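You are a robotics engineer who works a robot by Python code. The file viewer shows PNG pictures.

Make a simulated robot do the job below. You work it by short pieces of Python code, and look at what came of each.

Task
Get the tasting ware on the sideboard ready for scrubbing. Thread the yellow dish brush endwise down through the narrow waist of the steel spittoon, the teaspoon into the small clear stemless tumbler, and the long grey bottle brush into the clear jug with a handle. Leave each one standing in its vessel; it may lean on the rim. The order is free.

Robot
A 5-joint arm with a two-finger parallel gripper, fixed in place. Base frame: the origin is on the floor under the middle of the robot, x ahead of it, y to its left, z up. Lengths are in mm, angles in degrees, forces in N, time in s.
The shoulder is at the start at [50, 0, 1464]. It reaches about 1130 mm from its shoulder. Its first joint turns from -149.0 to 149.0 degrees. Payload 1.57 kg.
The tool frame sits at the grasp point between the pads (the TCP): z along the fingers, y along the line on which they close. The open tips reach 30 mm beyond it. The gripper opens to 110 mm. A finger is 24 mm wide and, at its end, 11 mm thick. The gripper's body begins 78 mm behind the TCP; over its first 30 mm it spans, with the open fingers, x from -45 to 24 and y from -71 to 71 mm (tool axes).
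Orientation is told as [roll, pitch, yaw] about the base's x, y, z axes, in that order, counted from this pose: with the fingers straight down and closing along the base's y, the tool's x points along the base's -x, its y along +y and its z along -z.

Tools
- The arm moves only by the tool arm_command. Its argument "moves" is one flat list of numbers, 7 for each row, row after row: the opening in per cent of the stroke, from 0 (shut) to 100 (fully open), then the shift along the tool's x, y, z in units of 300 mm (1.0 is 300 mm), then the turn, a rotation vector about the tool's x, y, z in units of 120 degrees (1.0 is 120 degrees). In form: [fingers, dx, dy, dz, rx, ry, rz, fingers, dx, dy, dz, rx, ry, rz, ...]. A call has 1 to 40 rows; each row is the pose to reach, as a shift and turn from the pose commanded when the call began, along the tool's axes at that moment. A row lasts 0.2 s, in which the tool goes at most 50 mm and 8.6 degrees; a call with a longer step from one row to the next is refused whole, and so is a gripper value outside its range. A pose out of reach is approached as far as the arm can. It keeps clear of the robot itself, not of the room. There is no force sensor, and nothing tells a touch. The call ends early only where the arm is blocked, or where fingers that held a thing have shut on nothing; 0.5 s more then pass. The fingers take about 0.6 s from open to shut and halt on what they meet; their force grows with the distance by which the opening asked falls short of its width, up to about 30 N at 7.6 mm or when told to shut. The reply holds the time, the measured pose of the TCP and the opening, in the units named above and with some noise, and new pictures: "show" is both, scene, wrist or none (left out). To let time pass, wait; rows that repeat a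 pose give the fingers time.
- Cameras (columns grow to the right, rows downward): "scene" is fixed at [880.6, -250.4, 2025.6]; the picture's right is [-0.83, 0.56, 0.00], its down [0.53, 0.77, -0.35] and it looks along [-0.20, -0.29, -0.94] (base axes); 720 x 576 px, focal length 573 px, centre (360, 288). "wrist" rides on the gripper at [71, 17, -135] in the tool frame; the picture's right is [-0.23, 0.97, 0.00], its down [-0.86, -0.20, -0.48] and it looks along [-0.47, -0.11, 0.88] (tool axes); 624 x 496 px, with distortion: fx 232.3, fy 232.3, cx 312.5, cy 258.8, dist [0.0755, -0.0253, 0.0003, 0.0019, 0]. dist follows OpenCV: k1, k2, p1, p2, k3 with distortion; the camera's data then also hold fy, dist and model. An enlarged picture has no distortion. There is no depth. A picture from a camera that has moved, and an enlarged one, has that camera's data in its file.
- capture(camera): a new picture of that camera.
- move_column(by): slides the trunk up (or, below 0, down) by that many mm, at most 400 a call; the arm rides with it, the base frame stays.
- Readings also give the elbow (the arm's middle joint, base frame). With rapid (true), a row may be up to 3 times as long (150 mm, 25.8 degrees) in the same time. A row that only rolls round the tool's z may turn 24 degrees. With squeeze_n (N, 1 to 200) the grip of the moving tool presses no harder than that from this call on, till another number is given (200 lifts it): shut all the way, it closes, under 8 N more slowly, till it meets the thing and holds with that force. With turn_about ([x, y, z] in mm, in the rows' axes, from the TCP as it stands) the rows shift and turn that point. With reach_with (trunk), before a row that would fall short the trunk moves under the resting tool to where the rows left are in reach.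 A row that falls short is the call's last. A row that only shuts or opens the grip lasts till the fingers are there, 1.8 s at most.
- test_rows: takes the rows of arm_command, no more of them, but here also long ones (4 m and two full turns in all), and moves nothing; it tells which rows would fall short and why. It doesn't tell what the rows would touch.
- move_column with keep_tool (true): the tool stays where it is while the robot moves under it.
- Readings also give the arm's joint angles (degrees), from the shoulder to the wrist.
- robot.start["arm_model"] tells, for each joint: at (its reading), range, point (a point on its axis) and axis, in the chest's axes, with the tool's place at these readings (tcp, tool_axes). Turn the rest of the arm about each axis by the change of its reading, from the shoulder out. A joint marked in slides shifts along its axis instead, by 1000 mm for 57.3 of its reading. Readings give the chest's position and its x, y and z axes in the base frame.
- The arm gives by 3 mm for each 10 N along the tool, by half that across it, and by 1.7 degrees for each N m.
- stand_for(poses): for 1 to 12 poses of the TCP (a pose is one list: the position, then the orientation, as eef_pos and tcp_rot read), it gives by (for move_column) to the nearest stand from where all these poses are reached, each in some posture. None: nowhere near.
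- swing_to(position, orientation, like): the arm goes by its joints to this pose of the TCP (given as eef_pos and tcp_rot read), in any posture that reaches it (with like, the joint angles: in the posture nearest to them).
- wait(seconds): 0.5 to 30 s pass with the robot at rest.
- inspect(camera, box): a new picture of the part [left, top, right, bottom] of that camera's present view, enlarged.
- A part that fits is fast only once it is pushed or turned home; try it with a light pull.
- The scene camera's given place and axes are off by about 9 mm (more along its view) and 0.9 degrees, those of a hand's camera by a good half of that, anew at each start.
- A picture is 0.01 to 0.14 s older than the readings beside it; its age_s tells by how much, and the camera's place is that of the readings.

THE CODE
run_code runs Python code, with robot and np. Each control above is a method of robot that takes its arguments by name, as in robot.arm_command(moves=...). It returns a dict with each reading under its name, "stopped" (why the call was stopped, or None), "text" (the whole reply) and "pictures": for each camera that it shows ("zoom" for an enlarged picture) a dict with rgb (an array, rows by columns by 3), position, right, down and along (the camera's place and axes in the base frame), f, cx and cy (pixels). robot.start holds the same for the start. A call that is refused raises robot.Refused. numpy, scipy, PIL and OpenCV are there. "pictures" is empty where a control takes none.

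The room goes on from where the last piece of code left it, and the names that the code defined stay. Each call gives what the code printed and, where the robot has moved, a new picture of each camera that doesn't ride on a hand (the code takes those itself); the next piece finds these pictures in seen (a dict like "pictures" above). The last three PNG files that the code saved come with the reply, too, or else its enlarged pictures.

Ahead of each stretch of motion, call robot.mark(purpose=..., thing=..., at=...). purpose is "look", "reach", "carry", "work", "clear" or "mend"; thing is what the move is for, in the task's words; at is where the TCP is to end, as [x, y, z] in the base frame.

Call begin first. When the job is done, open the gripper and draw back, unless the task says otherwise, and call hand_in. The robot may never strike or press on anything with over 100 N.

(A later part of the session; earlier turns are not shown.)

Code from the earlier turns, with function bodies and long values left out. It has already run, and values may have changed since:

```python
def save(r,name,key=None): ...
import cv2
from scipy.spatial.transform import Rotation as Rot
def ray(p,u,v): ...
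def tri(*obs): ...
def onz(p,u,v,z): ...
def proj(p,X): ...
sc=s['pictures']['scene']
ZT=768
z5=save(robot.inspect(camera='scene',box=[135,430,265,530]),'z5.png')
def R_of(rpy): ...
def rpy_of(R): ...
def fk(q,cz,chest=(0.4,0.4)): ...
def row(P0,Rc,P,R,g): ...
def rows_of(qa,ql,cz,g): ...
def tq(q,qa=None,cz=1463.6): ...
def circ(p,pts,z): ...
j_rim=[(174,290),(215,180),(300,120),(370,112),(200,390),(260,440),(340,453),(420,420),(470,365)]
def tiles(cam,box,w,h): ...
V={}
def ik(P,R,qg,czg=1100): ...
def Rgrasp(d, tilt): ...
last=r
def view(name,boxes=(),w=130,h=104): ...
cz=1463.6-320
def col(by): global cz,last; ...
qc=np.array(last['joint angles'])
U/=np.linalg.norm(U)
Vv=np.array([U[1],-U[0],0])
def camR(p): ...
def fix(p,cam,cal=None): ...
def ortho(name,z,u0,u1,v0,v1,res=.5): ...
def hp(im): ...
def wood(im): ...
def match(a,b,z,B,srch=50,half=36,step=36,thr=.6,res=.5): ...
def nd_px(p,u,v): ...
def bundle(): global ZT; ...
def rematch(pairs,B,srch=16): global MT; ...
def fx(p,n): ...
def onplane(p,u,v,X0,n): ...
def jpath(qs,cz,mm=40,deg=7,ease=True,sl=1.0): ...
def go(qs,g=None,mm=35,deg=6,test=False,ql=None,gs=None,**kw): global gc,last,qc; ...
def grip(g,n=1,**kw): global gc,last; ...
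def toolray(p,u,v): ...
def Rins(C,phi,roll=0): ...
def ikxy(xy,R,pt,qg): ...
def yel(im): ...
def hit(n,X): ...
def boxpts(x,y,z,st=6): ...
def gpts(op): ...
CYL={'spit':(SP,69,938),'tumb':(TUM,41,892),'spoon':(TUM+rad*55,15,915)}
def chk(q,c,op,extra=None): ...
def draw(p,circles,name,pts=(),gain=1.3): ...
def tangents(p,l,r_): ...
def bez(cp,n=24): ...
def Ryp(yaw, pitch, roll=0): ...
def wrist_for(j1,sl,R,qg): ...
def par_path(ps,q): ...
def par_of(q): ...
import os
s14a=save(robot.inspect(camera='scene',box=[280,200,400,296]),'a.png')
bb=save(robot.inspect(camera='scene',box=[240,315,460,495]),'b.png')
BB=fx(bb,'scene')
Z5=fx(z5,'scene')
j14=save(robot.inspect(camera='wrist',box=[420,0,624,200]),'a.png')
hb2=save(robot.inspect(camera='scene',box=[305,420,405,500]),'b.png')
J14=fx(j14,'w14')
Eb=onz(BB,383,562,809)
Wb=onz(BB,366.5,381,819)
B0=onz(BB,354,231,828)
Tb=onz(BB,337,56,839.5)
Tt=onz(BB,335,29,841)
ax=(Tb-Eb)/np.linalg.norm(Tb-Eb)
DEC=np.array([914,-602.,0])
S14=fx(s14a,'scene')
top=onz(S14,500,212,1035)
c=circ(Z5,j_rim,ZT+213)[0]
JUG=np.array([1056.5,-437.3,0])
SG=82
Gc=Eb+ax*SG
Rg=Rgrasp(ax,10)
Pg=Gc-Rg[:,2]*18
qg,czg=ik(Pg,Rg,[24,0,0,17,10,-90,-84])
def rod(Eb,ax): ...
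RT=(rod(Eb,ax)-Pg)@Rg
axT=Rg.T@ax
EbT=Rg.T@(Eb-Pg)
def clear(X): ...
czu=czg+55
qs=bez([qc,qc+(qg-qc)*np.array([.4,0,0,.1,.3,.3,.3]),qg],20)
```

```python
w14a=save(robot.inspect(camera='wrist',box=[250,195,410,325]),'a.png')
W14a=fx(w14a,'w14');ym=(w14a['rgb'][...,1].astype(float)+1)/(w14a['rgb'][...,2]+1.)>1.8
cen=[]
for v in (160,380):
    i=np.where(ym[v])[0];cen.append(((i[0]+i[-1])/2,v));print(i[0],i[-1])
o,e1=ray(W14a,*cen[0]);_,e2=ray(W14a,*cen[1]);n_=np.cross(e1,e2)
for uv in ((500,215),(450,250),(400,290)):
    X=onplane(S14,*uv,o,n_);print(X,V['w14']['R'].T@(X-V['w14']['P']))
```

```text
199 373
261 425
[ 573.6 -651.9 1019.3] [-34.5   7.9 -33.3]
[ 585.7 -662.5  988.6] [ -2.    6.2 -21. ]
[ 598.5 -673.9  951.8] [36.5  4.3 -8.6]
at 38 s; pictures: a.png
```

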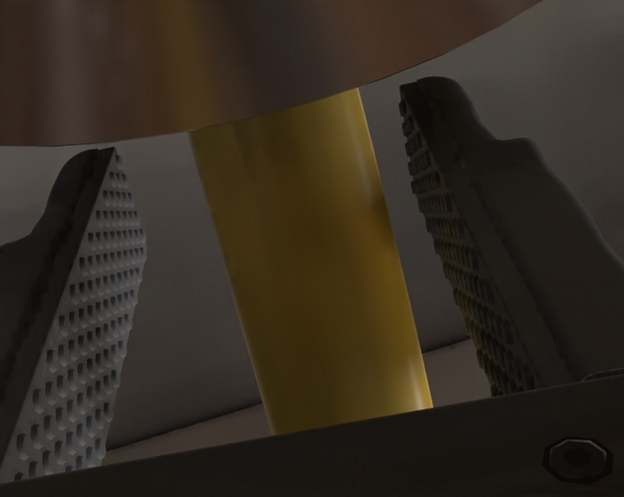

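```python
robot.mark(purpose='clear',thing='yellow dish brush',at=[float(x) for x in fk(qc,czu)[0]])
col(czu-cz)
robot.mark(purpose='reach',thing='long grey bottle brush',at=[float(x) for x in Pg])
go(qs,g=40)
w15=view('w15',[(0,0,624,330)],160,128)
w15a=save(robot.inspect(camera='wrist',box=[170,0,470,320]),'a.png')
s15a=save(robot.inspect(camera='scene',box=[270,140,430,310]),'b.png')
```

```text
None cmd [ 598.9 -678.1 1152.9] got [600.2, -679.7, 1153.9] [-178.3, -83.2, 143.6] [56.9, 0.0, 0.0, 7.5, 107.9, -23.0, -106.8] open 55.1 [-0.1, 0.2, 1125.4] [-619.0, 351.0]
None cmd [ 799.2 -348.4  889.5] [ -0.  -10.   61.7] [ 27.8   0.    0.   17.5  10.  -89.9 -89.6] 
 got [798.7, -349.0, 889.7] [-0.1, -10.1, 61.9] [27.9, 0.0, 0.0, 17.4, 10.1, -89.9, -89.8] open 43.0 t 44.9
at 45 s; pictures: scene, w15.png, a.png, b.png
```

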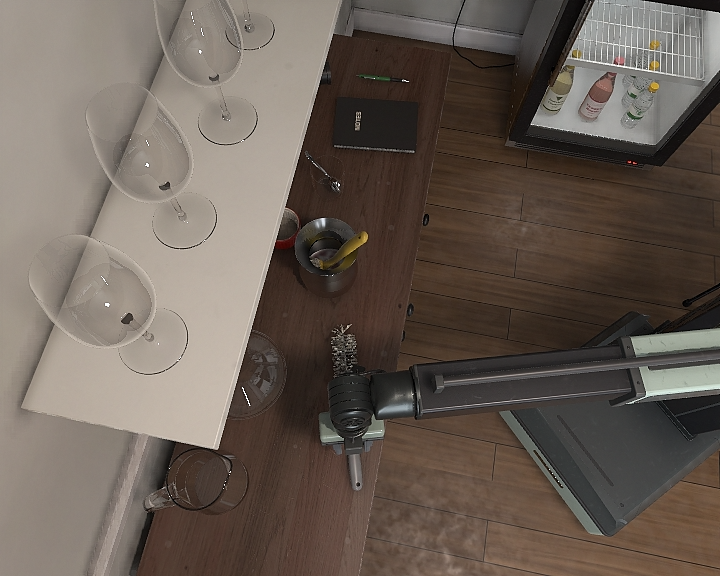

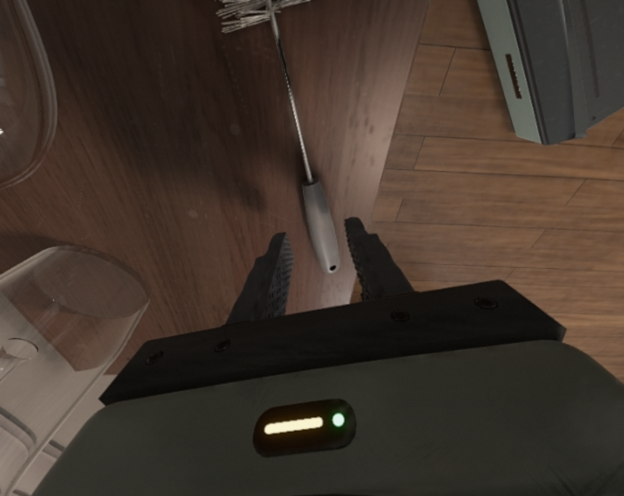

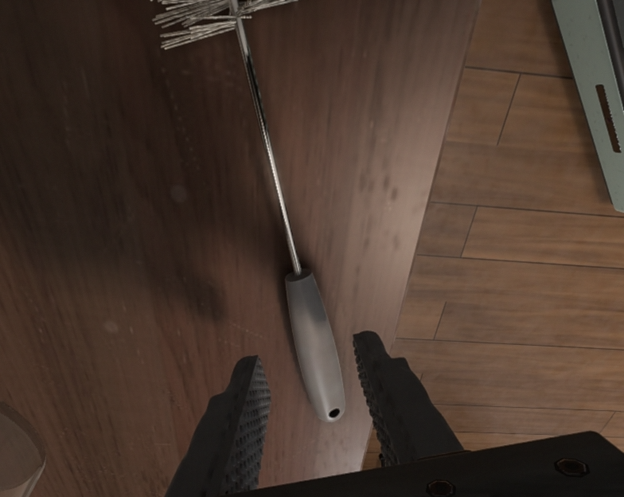

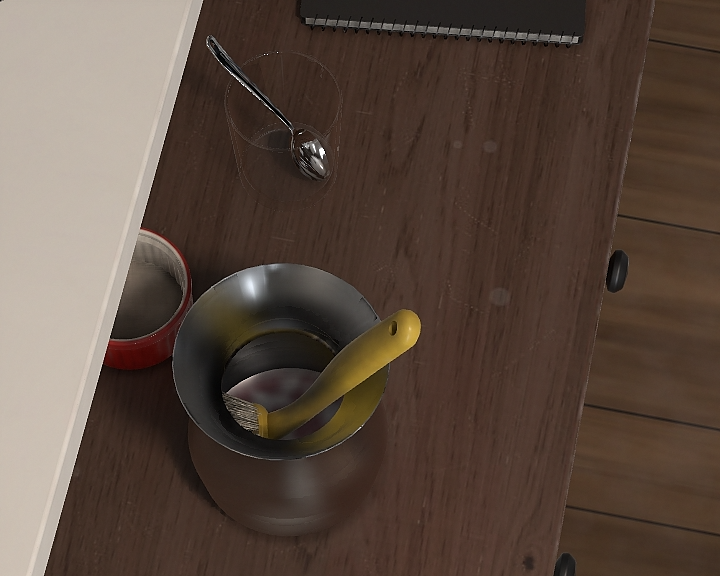

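```python
rematch([('scene','w15')],(50,650,740,1150))
XB=bundle()
A15=fx(w15a,'w15');BB=fx(bb,'scene');HB2=fx(hb2,'scene');Z5=fx(z5,'scene');P15,R15=V['w15']['P'],V['w15']['R']
for nm,a_,b_ in (('hole',(HB2,383,464),(A15,335,413)),('wire/handle',(HB2,340,101),(A15,298,276)),('bristle start',(BB,353.5,229),(A15,239,22)),('spot',(BB,285,319),(A15,179,193)),('spot',(BB,185,421),(A15,111,327))):
    X,e=tri(a_,b_);print(nm,X,e,R15.T@(X-P15))
print('jug',circ(Z5,j_rim,1013.5))
SC=fx(sc,'scene');print([(round(onz(SC,u,v,1328)@U),round(onz(SC,u,v,1328)@Vv)) for u,v in ((22,406),(218,448))],JUG@U,JUG@Vv)
j15=robot.inspect(camera='wrist',box=[0,220,220,420])['pictures']['zoom']
c=circ(Z5,j_rim,1013.5)[0]
draw(fx(j15,'w15'),[((c[0],c[1],800),55),((c[0],c[1],810),53.3)],'a.png')
```

```text
scene w15 114 (array([-3.2, -0.4,  0. ]), array([0.8, 0.4, 0. ]))
ZT 800.2646313274631 0.9739060761135853 
scene [ 10.74 -11.69   7.35   0.6    0.62  -0.71] [1.52 1.26 1.66 0.05 0.06 0.07] 
wrist [-4.61  2.02  0.31  0.67 -0.02 -0.31] [0.3  0.32 0.85 0.05 0.06 0.07] 
med res 0.06728749036701445
w0 [ 0.35 -0.14 -0.43 -0.05  0.03 -0.02]
w1 [-0.23  0.01  0.17 -0.01  0.04  0.01]
w2 [-0.19 -0.53  0.17  0.04 -0.02 -0.11]
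w3 [-0.2   0.64 -0.13  0.03 -0.01  0.03]
w6 [-0. -0.  0.  0.  0. -0.]
w7 [-0. -0.  0.  0. -0. -0.]
w9 [-0.18  0.03 -0.17 -0.03  0.01  0.04]
w15 [ 0.58  0.03  0.41  0.03 -0.03  0.05]
hole [ 829.4 -282.   816.9] [0.2, 0.2] [-59.6   4.6  84.5]
wire/handle [ 785.5 -370.1  819.7] [0.1, 0.1] [36.7  1.8 64.6]
bristle start [ 741.  -451.9  841.5] [0.8, 0.8] [124.6   2.5  26.8]
spot [ 807.  -435.   799.1] [0.1, 0.1] [ 86.8 -47.7  76.6]
spot [ 895.7 -416.3  800.2] [0.1, 0.1] [  29.2 -117.1   85.9]
jug (array([1054.5, -436.5,   48.8]), np.float64(0.3588769687227966))
[(403, 1197), (403, 955)] 443.8095183297348 1053.7820701833602
at 45 s; pictures: a.png
```

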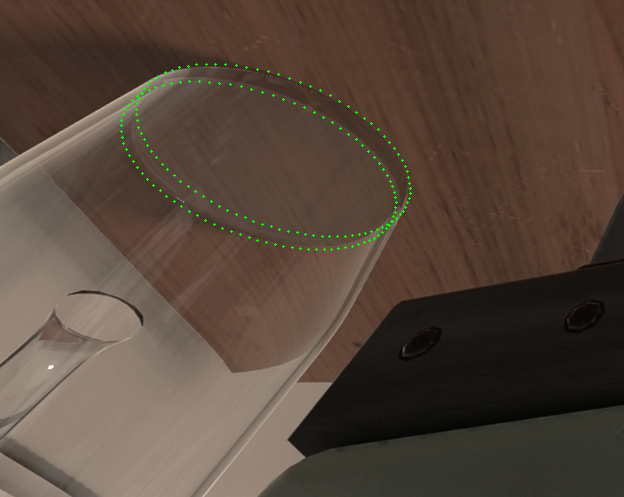

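```python
JUG=np.array([1054.5,-436.5,0])
col(czg-cz)
grip(0)
w16=view('w16')
w16a=save(robot.inspect(camera='wrist',box=[170,0,470,320]),'a.png')
s16a=save(robot.inspect(camera='scene',box=[240,315,460,495]),'b.png')
```

```text
None cmd [ 799.2 -348.4  834.5] got [798.8, -348.4, 834.3] [-0.1, -10.1, 61.9] [27.9, 0.0, 0.0, 17.5, 10.1, -89.8, -89.8] open 43.0 [-1.3, 0.6, 1070.0] [-564.0, 406.0]
None [798.7, -348.6, 834.3] [-0.1, -10.1, 61.9] open 21.6 t 47.2
at 47 s; pictures: scene, w16.png, a.png, b.png
```

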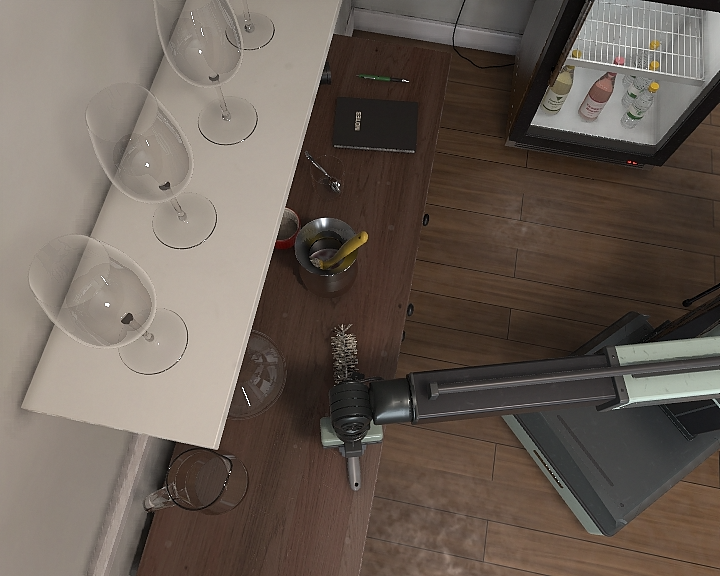

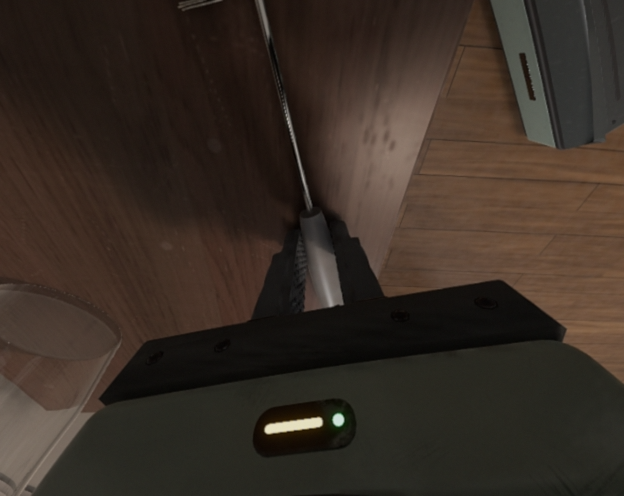

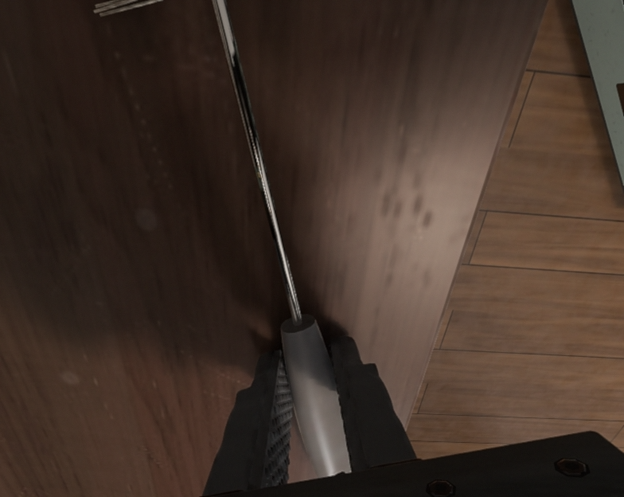

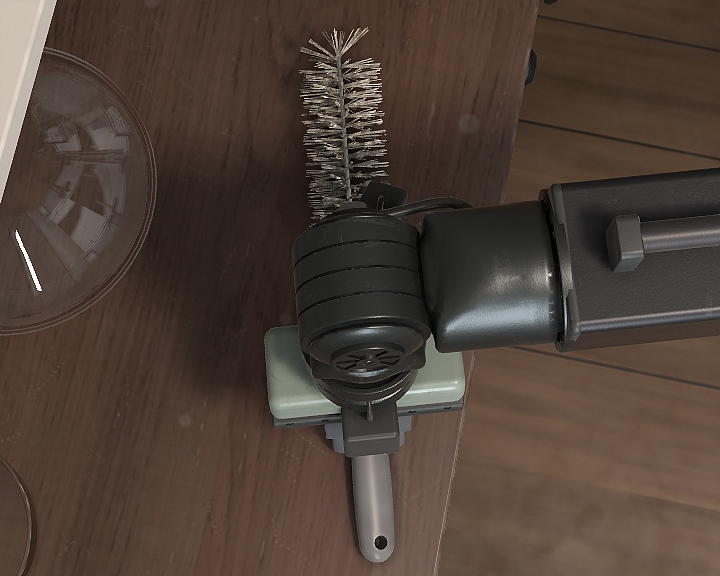

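```python
S16=fx(s16a,'scene');P16,R16=V['w16']['P'],V['w16']['R']
Eb=onz(S16,378,562,809);Tb=onz(S16,338,57,839.5);ax=(Tb-Eb)/np.linalg.norm(Tb-Eb)
RT=(rod(Eb,ax)-P16)@R16;axT=R16.T@ax;EbT=R16.T@(Eb-P16);print(EbT,axT*100,EbT+axT*82)
robot.mark(purpose='carry',thing='long grey bottle brush',at=[1046.,-421.,1066.])
col(152)
w17=view('w17')
w17a=robot.inspect(camera='wrist',box=[170,0,470,320])['pictures']['zoom']
s17a=robot.inspect(camera='scene',box=[230,295,480,500])['pictures']['zoom']
Xw=V['w17']['P']+RT@V['w17']['R'].T
draw(fx(w17a,'w17'),[],'a.png',pts=Xw[::2]);draw(fx(s17a,'scene'),[],'b.png',pts=Xw[::2])
```

```text
[-78.3  -2.1  39.6] [ 96.3   1.3 -26.8] [ 0.7 -1.  17.7]
the held thing left the tool; the commanded pose is now the measured one cmd [ 799.2 -348.4  986.5] got [799.5, -349.8, 957.9] [0.0, -10.7, 61.8] [28.1, 0.0, 0.0, 17.5, 10.7, -89.9, -90.0] open 0.0 [0.5, 0.2, 1192.7] [-688.0, 282.0]
at 49 s; pictures: scene, w17.png, a.png, b.png
```

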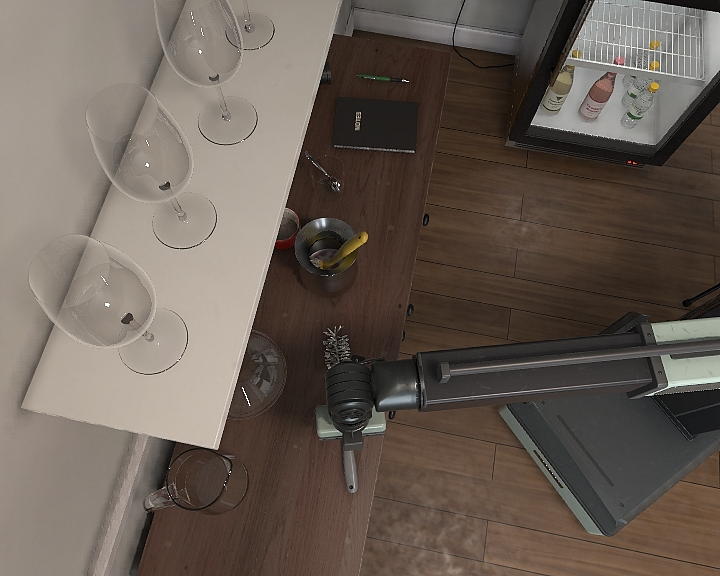

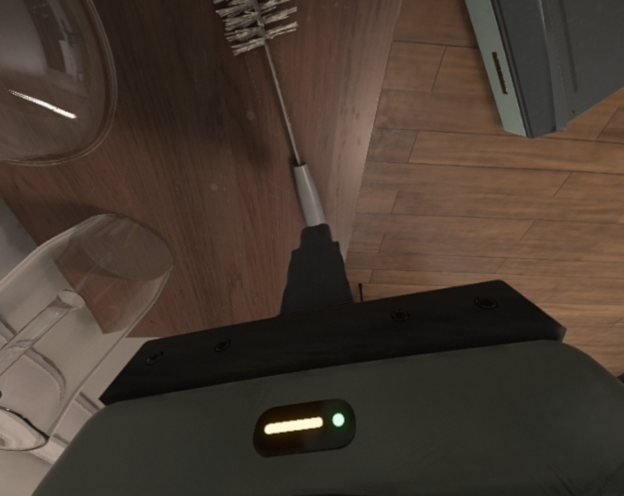

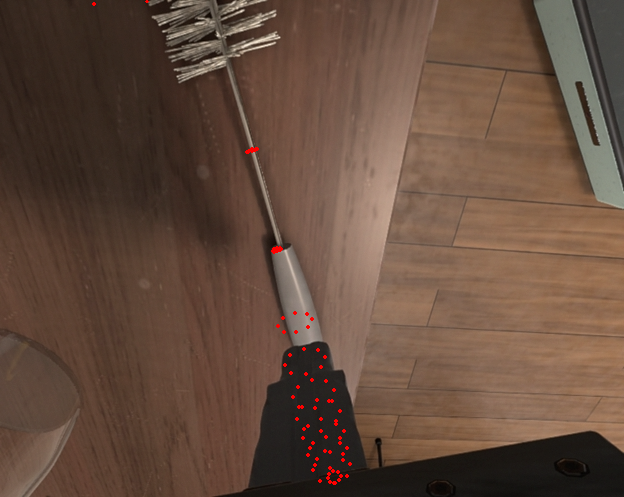

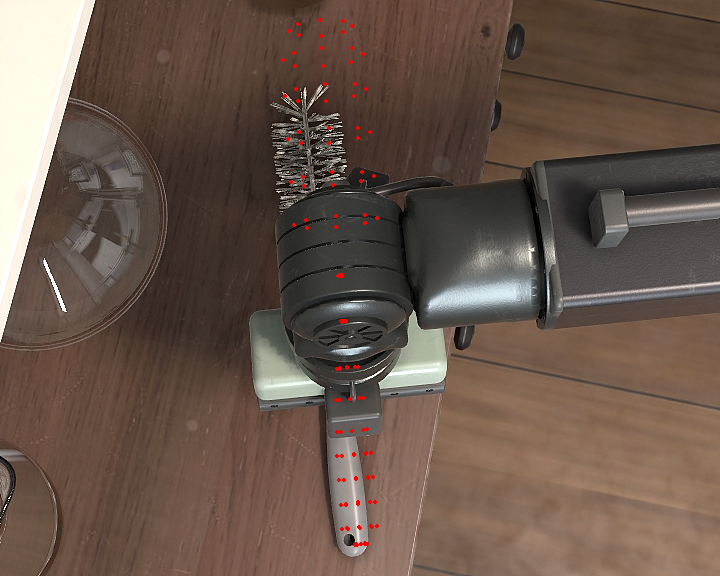

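```python
print(last['text'])
qc=np.array(last['joint angles']);cz=1192.7;gc=0
print(fk(qc,cz)[0])
w17b=save(robot.inspect(camera='wrist',box=[200,20,420,250]),'a.png')
s17b=save(robot.inspect(camera='scene',box=[315,440,390,500]),'b.png')
s17c=save(robot.inspect(camera='scene',box=[300,315,375,375]),'c.png')
g=cv2.GaussianBlur(hb2['rgb'].astype(np.float32),(0,0),1);m=(g[...,2]/g[...,0]>.86)&(g[...,2]>55)
E0=onz(HB2,378,509,809)
for v in range(110,505,20):
    i=np.where(m[v,300:430])[0]+300;z=809+10*(509-v)/408;a_,b_=onz(HB2,i[0],v,z),onz(HB2,i[-1]+1,v,z);print(round(np.linalg.norm((a_+b_)/2-E0)),np.linalg.norm(a_-b_).round(1),end=' | ')
```

```text
time_s: 49.3
eef_pos: [799.5, -349.8, 957.9]
tcp_rot: [0.0, -10.7, 61.8]
opening: 0.0
joint angles: [28.1, 0.0, 0.0, 17.5, 10.7, -89.9, -90.0]
elbow: [687.9, -342.2, 1191.6]
trunk travel left (down, up): [-688.0, 282.0]
chest position: [0.5, 0.2, 1192.7]
chest axes: [[1.0, 0.0, -0.0004], [0.0, 1.0, 0.0003], [0.0004, -0.0003, 1.0]]
stopped: the held thing left the tool; the commanded pose is now the measured one
[ 799.7 -349.6  959. ]
108 13.9 | 102 15.0 | 97 16.7 | 91 17.8 | 86 19.2 | 80 20.1 | 75 20.9 | 69 21.4 | 64 22.0 | 58 22.5 | 53 22.7 | 48 22.7 | 42 23.0 | 37 22.9 | 32 22.9 | 26 22.6 | 21 22.0 | 16 21.4 | 10 20.9 | 5 17.2 |
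at 49 s; pictures: a.png, b.png, c.png
```

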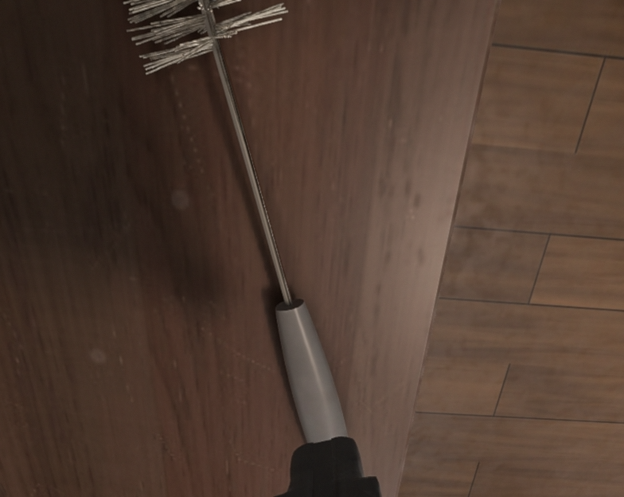

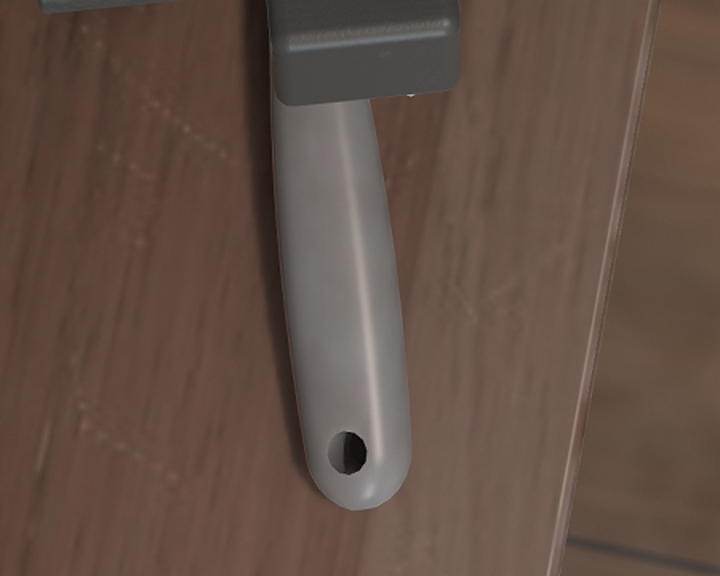

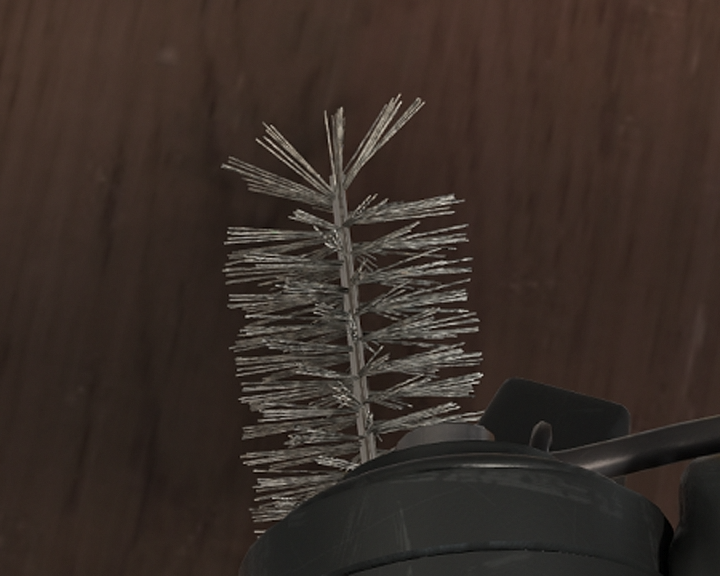

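```python
Eb=onz(fx(s17b,'scene'),362,510,809);Tb=onz(fx(s17c,'scene'),337,185,839.5);ax=(Tb-Eb)/np.linalg.norm(Tb-Eb)
W17=fx(w17b,'w17');print(Eb,Tb,Eb+ax*110,onz(W17,289,304,819.5),Eb+ax*206,onz(W17,214,48,829))
Gc=Eb+ax*43
Rg=Rgrasp(ax,2);Pg=Gc-Rg[:,2]*18.5;Pg[2]=831.8
qg,czg=ik(Pg,Rg,qc);print(Gc,Pg,qg,czg,chk(qg,czg,44))
robot.mark(purpose='mend',thing='long grey bottle brush',at=[float(x) for x in Pg])
go([qg],g=40,mm=20)
w18=view('w18')
w18a=save(robot.inspect(camera='wrist',box=[200,40,420,270]),'a.png')
P18,R18=V['w18']['P'],V['w18']['R']
draw(fx(w18a,'w18'),[],'a.png',pts=[P18+R18@[x,0,18.5]+[0,0,czg-cz] for x in (-40,-12,0,12,60,120)])
```

```text
[ 847.6 -274.8  809. ] [ 701.8 -562.2  839.5] [ 798.  -372.5  819.4] [ 797.6 -371.6  819.5] [ 754.8 -457.7  828.4] [ 755.8 -455.9  829. ]
[ 828.2 -313.   813.1] [ 827.9 -313.6  831.8] [ 22.6   0.    0.   18.2   2.  -89.8 -85.7] 1069.522269527798 {'top': 1.1}
None cmd [ 827.9 -313.6  955. ] [-0.  -2.  63.1] [ 22.6   0.    0.   18.2   2.  -89.8 -85.7] 
 got [827.2, -312.3, 953.7] [0.1, -1.9, 63.1] [22.4, 0.0, 0.0, 18.2, 1.8, -90.0, -85.5] open 44.2 t 50.6
at 51 s; pictures: scene, w18.png, a.png
```

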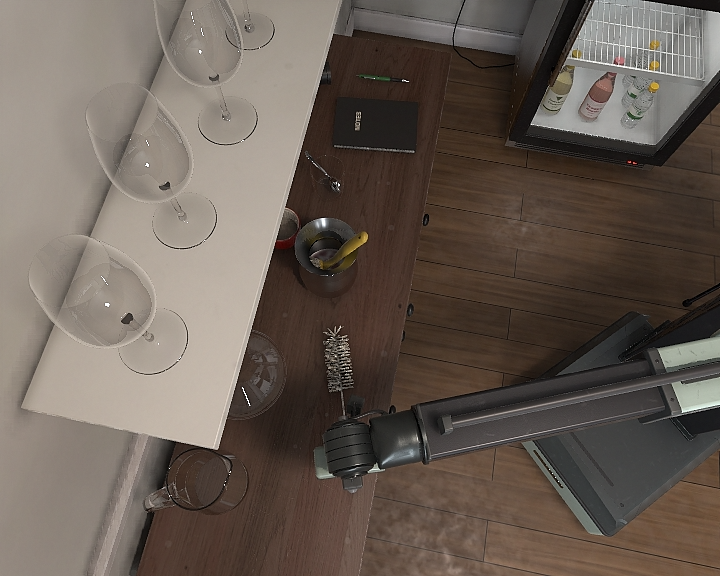

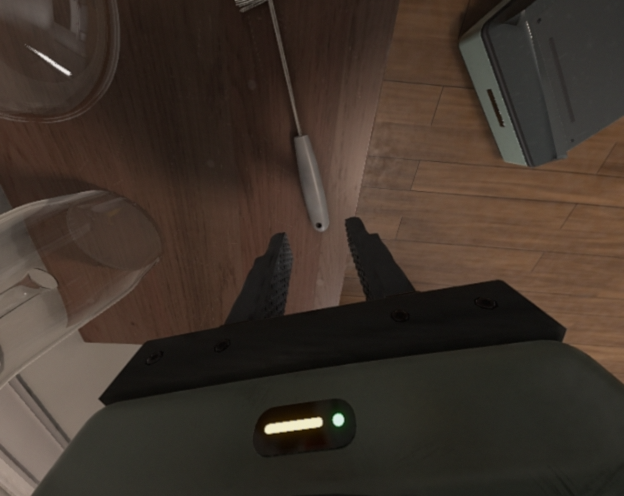

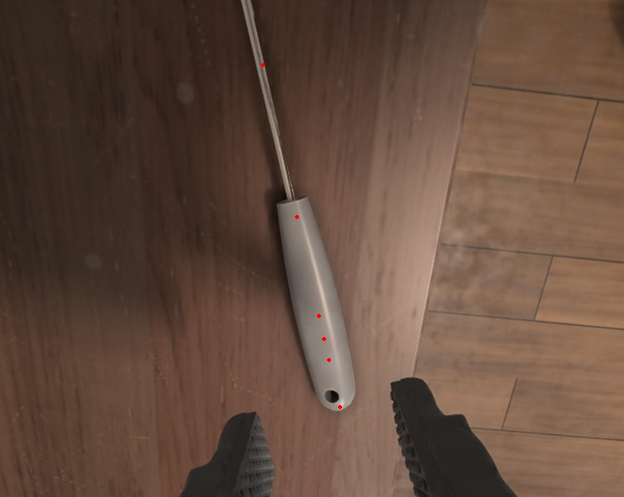

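```python
col(-122.3)
grip(0,n=2)
w19=view('w19');os.remove('w19.png')
w19a=save(robot.inspect(camera='wrist',box=[170,0,470,320]),'a.png')
s19a=robot.inspect(camera='scene',box=[240,315,470,505])['pictures']['zoom']
col(25)
w20=view('w20');os.remove('w20.png')
w20a=save(robot.inspect(camera='wrist',box=[170,0,470,320]),'b.png')
s20a=save(robot.inspect(camera='scene',box=[240,315,470,505]),'c.png')
```

```text
None cmd [ 827.9 -313.6  832.7] got [827.7, -311.5, 831.2] [0.1, -2.0, 63.1] [22.4, 0.0, 0.0, 18.2, 1.9, -89.9, -85.5] open 44.2 [-0.1, -0.0, 1070.5] [-565.0, 405.0]
None [827.9, -311.4, 831.2] [0.1, -1.9, 63.1] open 22.9 t 53.6
None cmd [ 827.9 -313.6  857.7] got [827.4, -312.1, 856.4] [0.2, -2.2, 63.1] [22.4, 0.0, 0.0, 18.1, 2.1, -89.9, -85.5] open 22.9 [1.7, 0.1, 1096.0] [-590.0, 380.0]
at 55 s; pictures: scene, a.png, b.png, c.png
```

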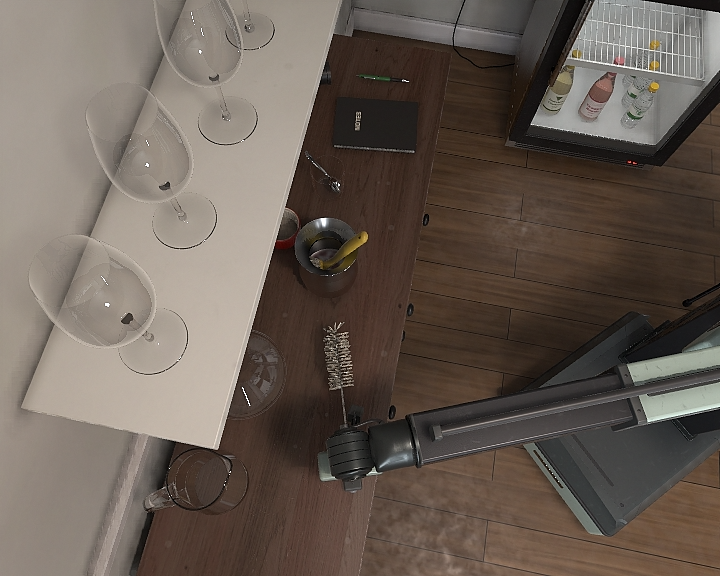

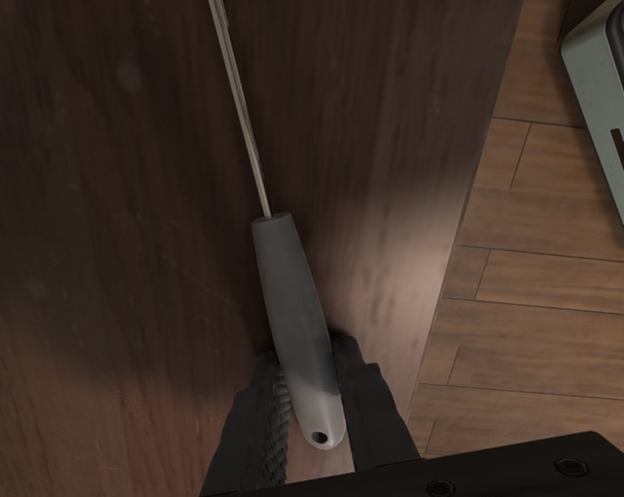

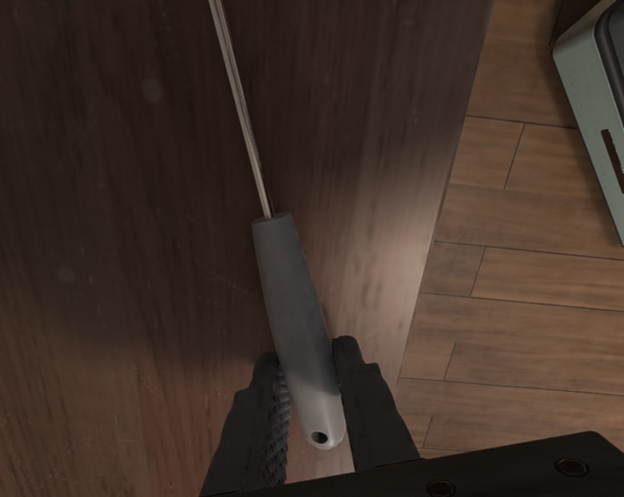

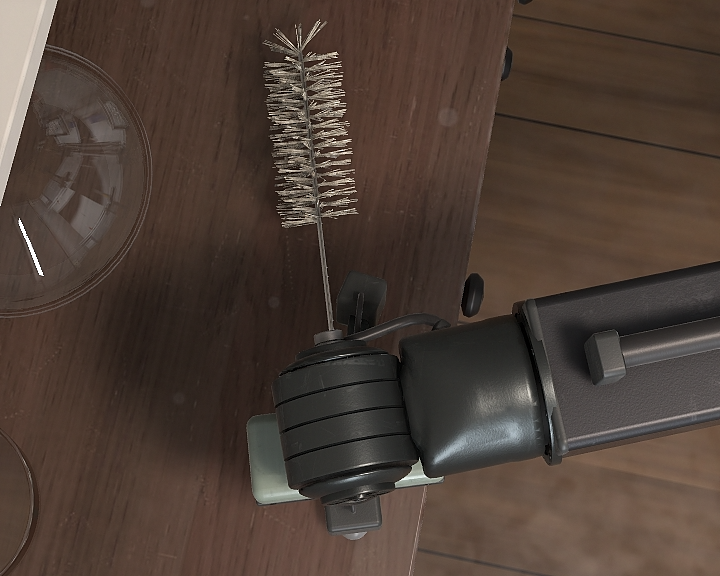

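```python
P20,R20=V['w20']['P'],V['w20']['R'];W20=fx(w20a,'w20');S20=fx(s20a,'scene')
Eb=onz(W20,329,449,809+25.2);Tb=onz(S20,300,50,839.5+25.2);ax=(Tb-Eb)/np.linalg.norm(Tb-Eb);print(np.linalg.norm(Tb-Eb))
Eb=Tb-ax*323
RT=(rod(Eb,ax)-P20)@R20;axT=R20.T@ax;EbT=R20.T@(Eb-P20);print(EbT,axT*100,EbT+axT*43,R20.T@(onz(W20,268,217,819.6+25.2)-P20),EbT+axT*110)
CYL.update(jug=(JUG,52,1015),jugb=(JUG,63,940))
pit0=np.degrees(np.arcsin(-axT[2]));rol0=-np.degrees(np.arctan2(axT[1],axT[0]))
Rf=Ryp(-45,pit0,rol0);print(pit0,rol0,Rf@axT*100)
def at_jug(R,c,qg,off=(0,0)):
    # axis point at rim level (or the tip, if higher) over the jug's centre
    q,_=ik(np.array([1000,-400,1200.]),R,qg);P=fk(q,c)[0]
    s_=min(335,(990-(P+R@EbT)[2])/(R@axT)[2])
    return ikxy(JUG[:2]+off,R,EbT+axT*s_,q)
czj=1222
arc=[];q=np.array([17,0,0,20,-110,-30,110.])
for tau in np.linspace(0,19,20):
    q=at_jug(Ryp(-45,pit0+tau,rol0-tau*.3),czj,q);arc.append(q)
arc=arc[::-1]
def jugcl(X):
    m=X[:,2]<1014;return (np.interp(X[m,2],[810,860,940,980,1013],[53,57,46,42.5,46])-np.linalg.norm(X[m,:2]-JUG[:2],axis=1)).min().round() if m.any() else None
for q in arc[::2]+arc[-1:]:
    P,R=fk(q,czj);X=P+RT@R.T;print(q,P,X[:,2].min().round(),jugcl(X),chk(q,czj,23,RT))
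def par2(q,yaw):
    R=fk(q,1000)[1];e=Rot.from_matrix(Ryp(yaw,-90).T@R).as_rotvec();return np.degrees(e)
Rc=fk(qc,cz)[1];r0=np.degrees(Rot.from_matrix(Ryp(-45,-90).T@Rc).as_rotvec()[2]);print(r0)
res0=Rot.from_matrix(Ryp(-45,-90,r0).T@Rc).as_rotvec()
p0=np.array([qc[0],qc[3],-45,-90,r0]);pf=par_of(arc[0]);print(p0,pf)
def mkpath(c1,c2,n=24):
    out=[];q=qc
    for p,t in zip(bez([p0,c1,c2,pf],n),np.linspace(0,1,n+1)[1:]):
        q=wrist_for(p[0],p[1],Ryp(*p[2:])@Rot.from_rotvec(res0*(1-t)).as_matrix(),q);out.append(q)
    return out
qs=mkpath([18,13,-45,-50,65],[8,10,-45,30,5])
for q in qs:
    P,R=fk(q,czj);print(q,P,P+R@(EbT+axT*341),chk(q,czj,23,RT))
go(qs,test=True)
```

```text
326.61265430019347
[-42.3   1.   23.5] [ 99.1  -0.4 -13.2] [ 0.3  0.8 17.9] [67.8 -0.1  9. ] [66.7  0.6  9. ]
7.559137833746761 0.24934023883142453 [  -0.    0. -100.]
[  13.3    0.     0.    17.  -133.6  -40.4  120.5] [ 996.1 -338.6 1328.6] 1048.0 None {'jug': 33, 'spout': 35, 'jugh': 59, 'shelf': 38}
[  13.7    0.     0.    17.2 -131.4  -39.   119.5] [1000.5 -347.3 1321.1] 1038.0 None {'jug': 23, 'spout': 25, 'jugh': 49, 'shelf': 34}
[  14.1    0.     0.    17.4 -129.   -37.6  118.4] [1005.  -356.1 1313.5] 1027.0 None {'jug': 12, 'spout': 15, 'jugb': 87, 'jugh': 39, 'shelf': 31}
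[  14.5    0.     0.    17.7 -126.5  -36.2  117.2] [1009.7 -365.  1305.8] 1017.0 None {'jug': 2, 'spout': 8, 'jugb': 77, 'jugh': 30, 'shelf': 29}
[  15.     0.     0.    17.9 -123.9  -34.9  115.8] [1014.4 -374.  1297.9] 1007.0 23.0 {'jug': -8, 'spout': 7, 'jugb': 67, 'jugh': 23, 'shelf': 26}
[  15.4    0.     0.    18.2 -121.   -33.6  114.2] [1019.2 -383.  1290. ] 997.0 22.0 {'jug': -18, 'spout': 3, 'jugb': 57, 'jugh': 20, 'shelf': 24}
[  15.8    0.     0.    18.5 -118.1  -32.3  112.4] [1024.  -392.2 1282. ] 988.0 16.0 {'jug': -27, 'spout': 0, 'jugb': 48, 'jugh': 20, 'shelf': 22}
[  16.3    0.     0.    18.8 -114.9  -31.1  110.4] [1029.1 -401.6 1273.9] 979.0 16.0 {'jug': -31, 'spout': 0, 'jugb': 39, 'jugh': 15, 'shelf': 25}
[  16.7    0.     0.    19.2 -111.5  -30.   108.2] [1034.2 -411.2 1265.8] 970.0 16.0 {'jug': -31, 'spout': 0, 'jugb': 30, 'jugh': 15, 'shelf': 30}
[  17.2    0.     0.    19.5 -107.9  -29.   105.7] [1039.  -420.3 1257.6] 962.0 15.0 {'jug': -31, 'spout': 0, 'jugb': 22, 'jugh': 15, 'shelf': 26}
[  17.4    0.     0.    19.7 -106.   -28.5  104.4] [1041.4 -424.6 1253.5] 958.0 15.0 {'jug': -30, 'spout': 1, 'jugb': 18, 'jugh': 15, 'shelf': 25}
-108.08696053546355
[  22.6   18.2  -45.   -90.  -108.1] [ 13.3  17.  -45.   26.6  -5.5]
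[ 22.    0.    0.   17.6  -0.3 -84.4 -64.7] [ 838.2 -318.6  985.3] [ 619.9 -519.   995.6] {'spit': 105, 'dish': 105}
[ 21.3   0.    0.   17.   -3.  -78.9 -45.7] [ 848.9 -324.4  988.9] [ 579.3 -447.5  981.3] {'shelf': 142}
[ 20.6   0.    0.   16.4  -6.2 -73.3 -28.5] [ 859.8 -330.5  995.4] [ 569.6 -377.8  957. ] {'jugb': 125}
[ 19.9   0.    0.   15.8  -9.7 -67.9 -12.9] [ 870.7 -336.3 1004.8] [ 584.8 -318.3  928.5] {'jug': 111}
[ 19.2   0.    0.   15.3 -13.7 -62.5   1.3] [ 881.5 -341.6 1017.1] [ 617.4 -272.8  901.2] {'jug': 96}
[ 18.4   0.    0.   14.8 -18.2 -57.2  14.2] [ 892.  -346.  1032.1] [ 660.6 -241.6  879. ] {'jug': 86, 'spout': 88}
[ 17.7   0.    0.   14.4 -23.3 -52.1  26.2] [ 902.  -349.4 1049.7] [ 708.6 -223.   863.9] {'jug': 85, 'spout': 85, 'top': 79.6}
[ 17.    0.    0.   14.  -29.3 -47.3  37.4] [ 911.2 -351.6 1069.5] [ 757.1 -214.5  856.5] {'top': 59.6}
[ 16.2   0.    0.   13.7 -36.2 -43.   48.2] [ 919.5 -352.5 1091.2] [ 803.4 -213.6  856.4] {'top': 45.7}
[ 15.5   0.    0.   13.4 -44.2 -39.2  58.7] [ 926.6 -352.  1114.4] [ 845.5 -218.3  862.4] {'top': 49.7}
[ 14.9   0.    0.   13.2 -53.3 -36.1  69.1] [ 932.5 -350.1 1138.4] [ 882.9 -226.8  873.4] {'top': 62.2}
[ 14.2   0.    0.   13.  -63.4 -33.9  79.4] [ 937.2 -347.  1162.8] [ 915.1 -238.1  887.9] {'top': 78.4}
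[ 13.7   0.    0.   12.9 -74.  -32.6  89.3] [ 940.8 -342.8 1186.9] [ 942.4 -251.3  904.9] {'shelf': 85}
[ 13.1   0.    0.   12.9 -84.6 -32.1  98.4] [ 943.5 -337.8 1210.3] [ 965.1 -266.   923.5] {'jug': 89, 'shelf': 63}
[ 12.7   0.    0.   12.9 -94.6 -32.5 106.2] [ 945.6 -332.3 1232.5] [ 983.8 -281.8  942.8] {'jug': 79, 'jugb': 78, 'shelf': 50}
[  12.3    0.     0.    13.1 -103.5  -33.5  112.4] [ 947.4 -326.7 1252.9] [ 998.8 -298.5  962.3] {'jug': 66, 'jugb': 67, 'shelf': 46}
[  12.1    0.     0.    13.2 -111.2  -34.9  117. ] [ 949.3 -321.5 1271.3] [1010.8 -315.8  981.3] {'jug': 48, 'spout': 82, 'jugb': 60, 'shelf': 43}
[  11.9    0.     0.    13.5 -117.5  -36.4  120. ] [ 951.7 -317.3 1287.5] [1020.3 -333.6  999.5] {'jug': 31, 'spout': 67, 'jugb': 65, 'jugh': 83, 'shelf': 43}
[  11.8    0.     0.    13.9 -122.7  -37.9  121.9] [ 955.  -314.4 1301.1] [1027.7 -351.5 1016.1] {'jug': 16, 'spout': 56, 'jugb': 76, 'jugh': 70, 'shelf': 44}
[  11.8    0.     0.    14.3 -126.8  -39.2  122.7] [ 959.5 -313.5 1312.2] [1033.8 -369.4 1030.7] {'jug': 17, 'spout': 44, 'jugb': 88, 'jugh': 64, 'shelf': 44}
[  12.     0.     0.    14.8 -129.8  -40.2  122.7] [ 965.7 -314.9 1320.6] [1039.  -387.1 1042.5] {'jug': 25, 'spout': 38, 'jugh': 63, 'shelf': 44}
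[  12.3    0.     0.    15.5 -132.   -40.8  122.3] [ 973.7 -319.3 1326.2] [1044.  -404.6 1051.1] {'jug': 29, 'spout': 37, 'jugh': 64, 'shelf': 43}
[  12.7    0.     0.    16.2 -133.3  -40.9  121.5] [ 983.8 -327.1 1328.9] [1049.3 -421.7 1055.7] {'jug': 33, 'spout': 37, 'jugh': 62, 'shelf': 43}
[  13.3    0.     0.    17.  -133.6  -40.4  120.5] [ 996.1 -338.6 1328.6] [1055.5 -438.3 1055.8] {'jug': 33, 'spout': 35, 'jugh': 59, 'shelf': 38}
37 every row is in reach
at 55 s; pictures: scene
```

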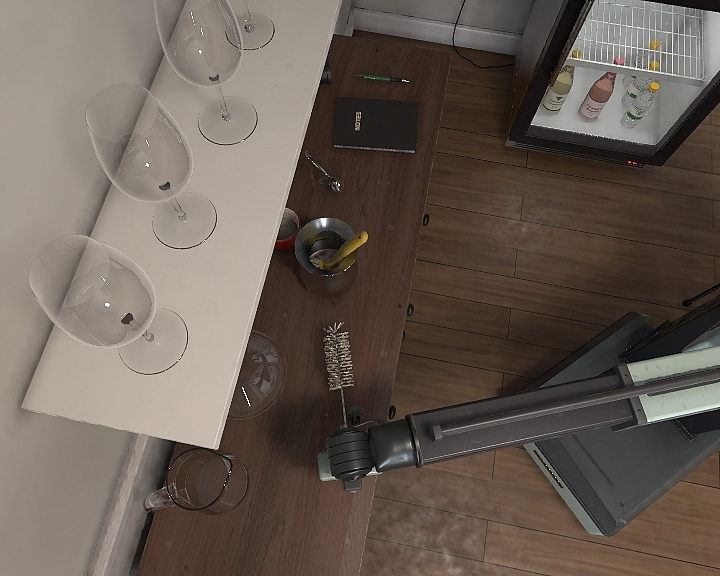

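```python
qs=mkpath([17,12.5,-45,-50,-65],[10,9.5,-45,32,-8])
for q in qs:
    P,R=fk(q,czj);print(q,P,P+R@(EbT+axT*341),chk(q,czj,23,RT))
go(qs,test=True)
print([chk(qc,c,23,RT) for c in np.linspace(cz,czj,4)])
```

```text
[ 21.9   0.    0.   17.5  -0.2 -84.9 -79.6] [ 836.3 -315.5  985.1] [ 677.2 -565.1 1002.4] {'spit': 78}
[ 21.1   0.    0.   16.8  -2.6 -79.6 -73.2] [ 845.8 -318.7  988.3] [ 662.1 -550.7 1006.9] {'spit': 86}
[ 20.4   0.    0.   16.2  -5.5 -74.1 -66.4] [ 856.3 -323.   994.2] [ 649.7 -535.1 1008.3] {'spit': 97}
[ 19.7   0.    0.   15.6  -8.7 -68.5 -59.1] [ 867.2 -327.8 1003.2] [ 640.7 -519.1 1006.5] {'spit': 109}
[ 19.    0.    0.   15.1 -12.4 -62.9 -51.4] [ 878.3 -333.  1015.2] [ 635.9 -503.2 1001.7] {'jug': 116}
[ 18.3   0.    0.   14.6 -16.8 -57.3 -43.1] [ 889.1 -338.  1030.3] [ 636.  -488.1  994.5] {'jug': 103}
[ 17.6   0.    0.   14.1 -21.9 -51.9 -34.1] [ 899.3 -342.4 1048.2] [ 641.3 -474.4  985.6] {'jug': 95}
[ 17.    0.    0.   13.7 -27.8 -46.8 -24.2] [ 908.5 -346.  1068.6] [ 652.  -462.7  976.2] {'jug': 93}
[ 16.3   0.    0.   13.3 -34.9 -42.2 -13.4] [ 916.5 -348.5 1091.1] [ 668.1 -453.   967.5] {'jug': 101}
[ 15.7   0.    0.   13.  -43.2 -38.1  -1.4] [ 923.2 -349.6 1115. ] [ 689.1 -445.6  960.4] {'jug': 110}
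[ 15.1   0.    0.   12.8 -52.8 -34.9  11.7] [ 928.5 -349.4 1139.8] [ 714.3 -440.1  956.1] {'jug': 122}
[ 14.6   0.    0.   12.7 -63.4 -32.5  25.7] [ 932.6 -347.9 1164.9] [ 742.8 -436.3  955. ] {'shelf': 121}
[ 14.1   0.    0.   12.6 -74.7 -31.2  40.2] [ 935.6 -345.1 1189.6] [ 773.5 -433.8  957.7] {'shelf': 96}
[ 13.7   0.    0.   12.5 -85.9 -30.9  54.4] [ 937.7 -341.4 1213.4] [ 805.6 -432.   963.9] {'shelf': 74}
[ 13.3   0.    0.   12.6 -96.3 -31.5  67.7] [ 939.3 -337.  1235.8] [ 837.8 -430.7  973.4] {'shelf': 55}
[  13.     0.     0.    12.7 -105.4  -32.7   79.4] [ 940.7 -332.4 1256.4] [ 869.5 -429.4  985.4] {'spout': 83, 'shelf': 43}
[  12.8    0.     0.    12.9 -113.1  -34.2   89.5] [ 942.4 -327.9 1274.8] [ 899.9 -428.3  999.1] {'jug': 72, 'spout': 60, 'jugb': 89, 'shelf': 39}
[  12.6    0.     0.    13.2 -119.4  -35.9   98. ] [ 944.9 -324.  1290.8] [ 928.6 -427.1 1013.3] {'jug': 48, 'spout': 38, 'jugb': 82, 'shelf': 36}
[  12.5    0.     0.    13.6 -124.4  -37.6  104.9] [ 948.5 -321.1 1304.2] [ 955.2 -426.3 1027. ] {'jug': 28, 'spout': 20, 'jugb': 85, 'shelf': 36}
[  12.5    0.     0.    14.1 -128.2  -39.   110.5] [ 953.7 -319.9 1314.9] [ 979.7 -426.  1039.2] {'jug': 23, 'spout': 23, 'shelf': 37}
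[  12.5    0.     0.    14.7 -131.   -40.1  114.8] [ 960.8 -320.6 1322.8] [1002.  -426.6 1049. ] {'jug': 28, 'spout': 33, 'jugh': 87, 'shelf': 37}
[  12.7    0.     0.    15.4 -132.9  -40.7  117.9] [ 970.1 -323.7 1327.8] [1022.1 -428.7 1055.4] {'jug': 33, 'spout': 34, 'jugh': 76, 'shelf': 37}
[  13.     0.     0.    16.1 -133.7  -40.9  119.8] [ 981.8 -329.6 1329.8] [1040.  -432.5 1057.8] {'jug': 35, 'spout': 36, 'jugh': 68, 'shelf': 39}
[  13.3    0.     0.    17.  -133.6  -40.4  120.5] [ 996.1 -338.6 1328.6] [1055.5 -438.3 1055.8] {'jug': 33, 'spout': 35, 'jugh': 59, 'shelf': 38}
32 every row is in reach
[{'spit': 69, 'dec': 81, 'top': 25.4}, {'spit': 69, 'dec': 81, 'top': 67.6}, {'spit': 69}, {'spit': 72}]
at 55 s; pictures: scene
```

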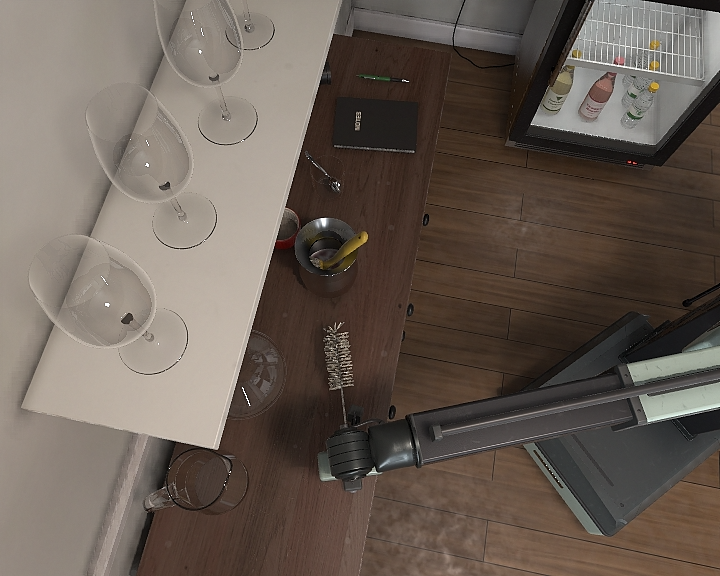

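```python
robot.mark(purpose='carry',thing='long grey bottle brush',at=[1041.,-425.,1107.])
col(czj-cz)
w21a=robot.inspect(camera='wrist',box=[170,0,470,320])['pictures']['zoom']
tp=w20a['rgb'][205:240,255:292];cc=cv2.matchTemplate(w21a['rgb'][175:270,225:322],tp,cv2.TM_CCOEFF_NORMED);_,mx,_,loc=cv2.minMaxLoc(cc);print(mx,loc)
if not last['stopped'] and last['opening']>22 and max(abs(loc[0]-30),abs(loc[1]-30))<=2:
    qs=mkpath([17,12.5,-45,-50,-65],[10,8.8,-45,33,-8])
    go(qs)
w22=view('w22')
w22a=robot.inspect(camera='wrist',box=[170,0,470,320])['pictures']['zoom']
s22a=robot.inspect(camera='scene',box=[130,400,350,576])['pictures']['zoom']
Xw=V['w22']['P']+RT@V['w22']['R'].T
draw(fx(w22a,'w22'),[],'a.png',pts=Xw[::2]);draw(fx(s22a,'scene'),[((*JUG[:2],1013.5),49)],'b.png',pts=Xw[::2])
```

```text
None cmd [ 827.9 -313.6  984.3] got [827.7, -311.2, 984.0] [0.0, -2.0, 63.2] [22.5, 0.0, 0.0, 18.2, 2.0, -89.9, -85.5] open 22.9 [0.8, 0.7, 1222.6] [-717.0, 253.0]
0.5243719816207886 (31, 35)
at 56 s; pictures: scene, w22.png, a.png, b.png
```

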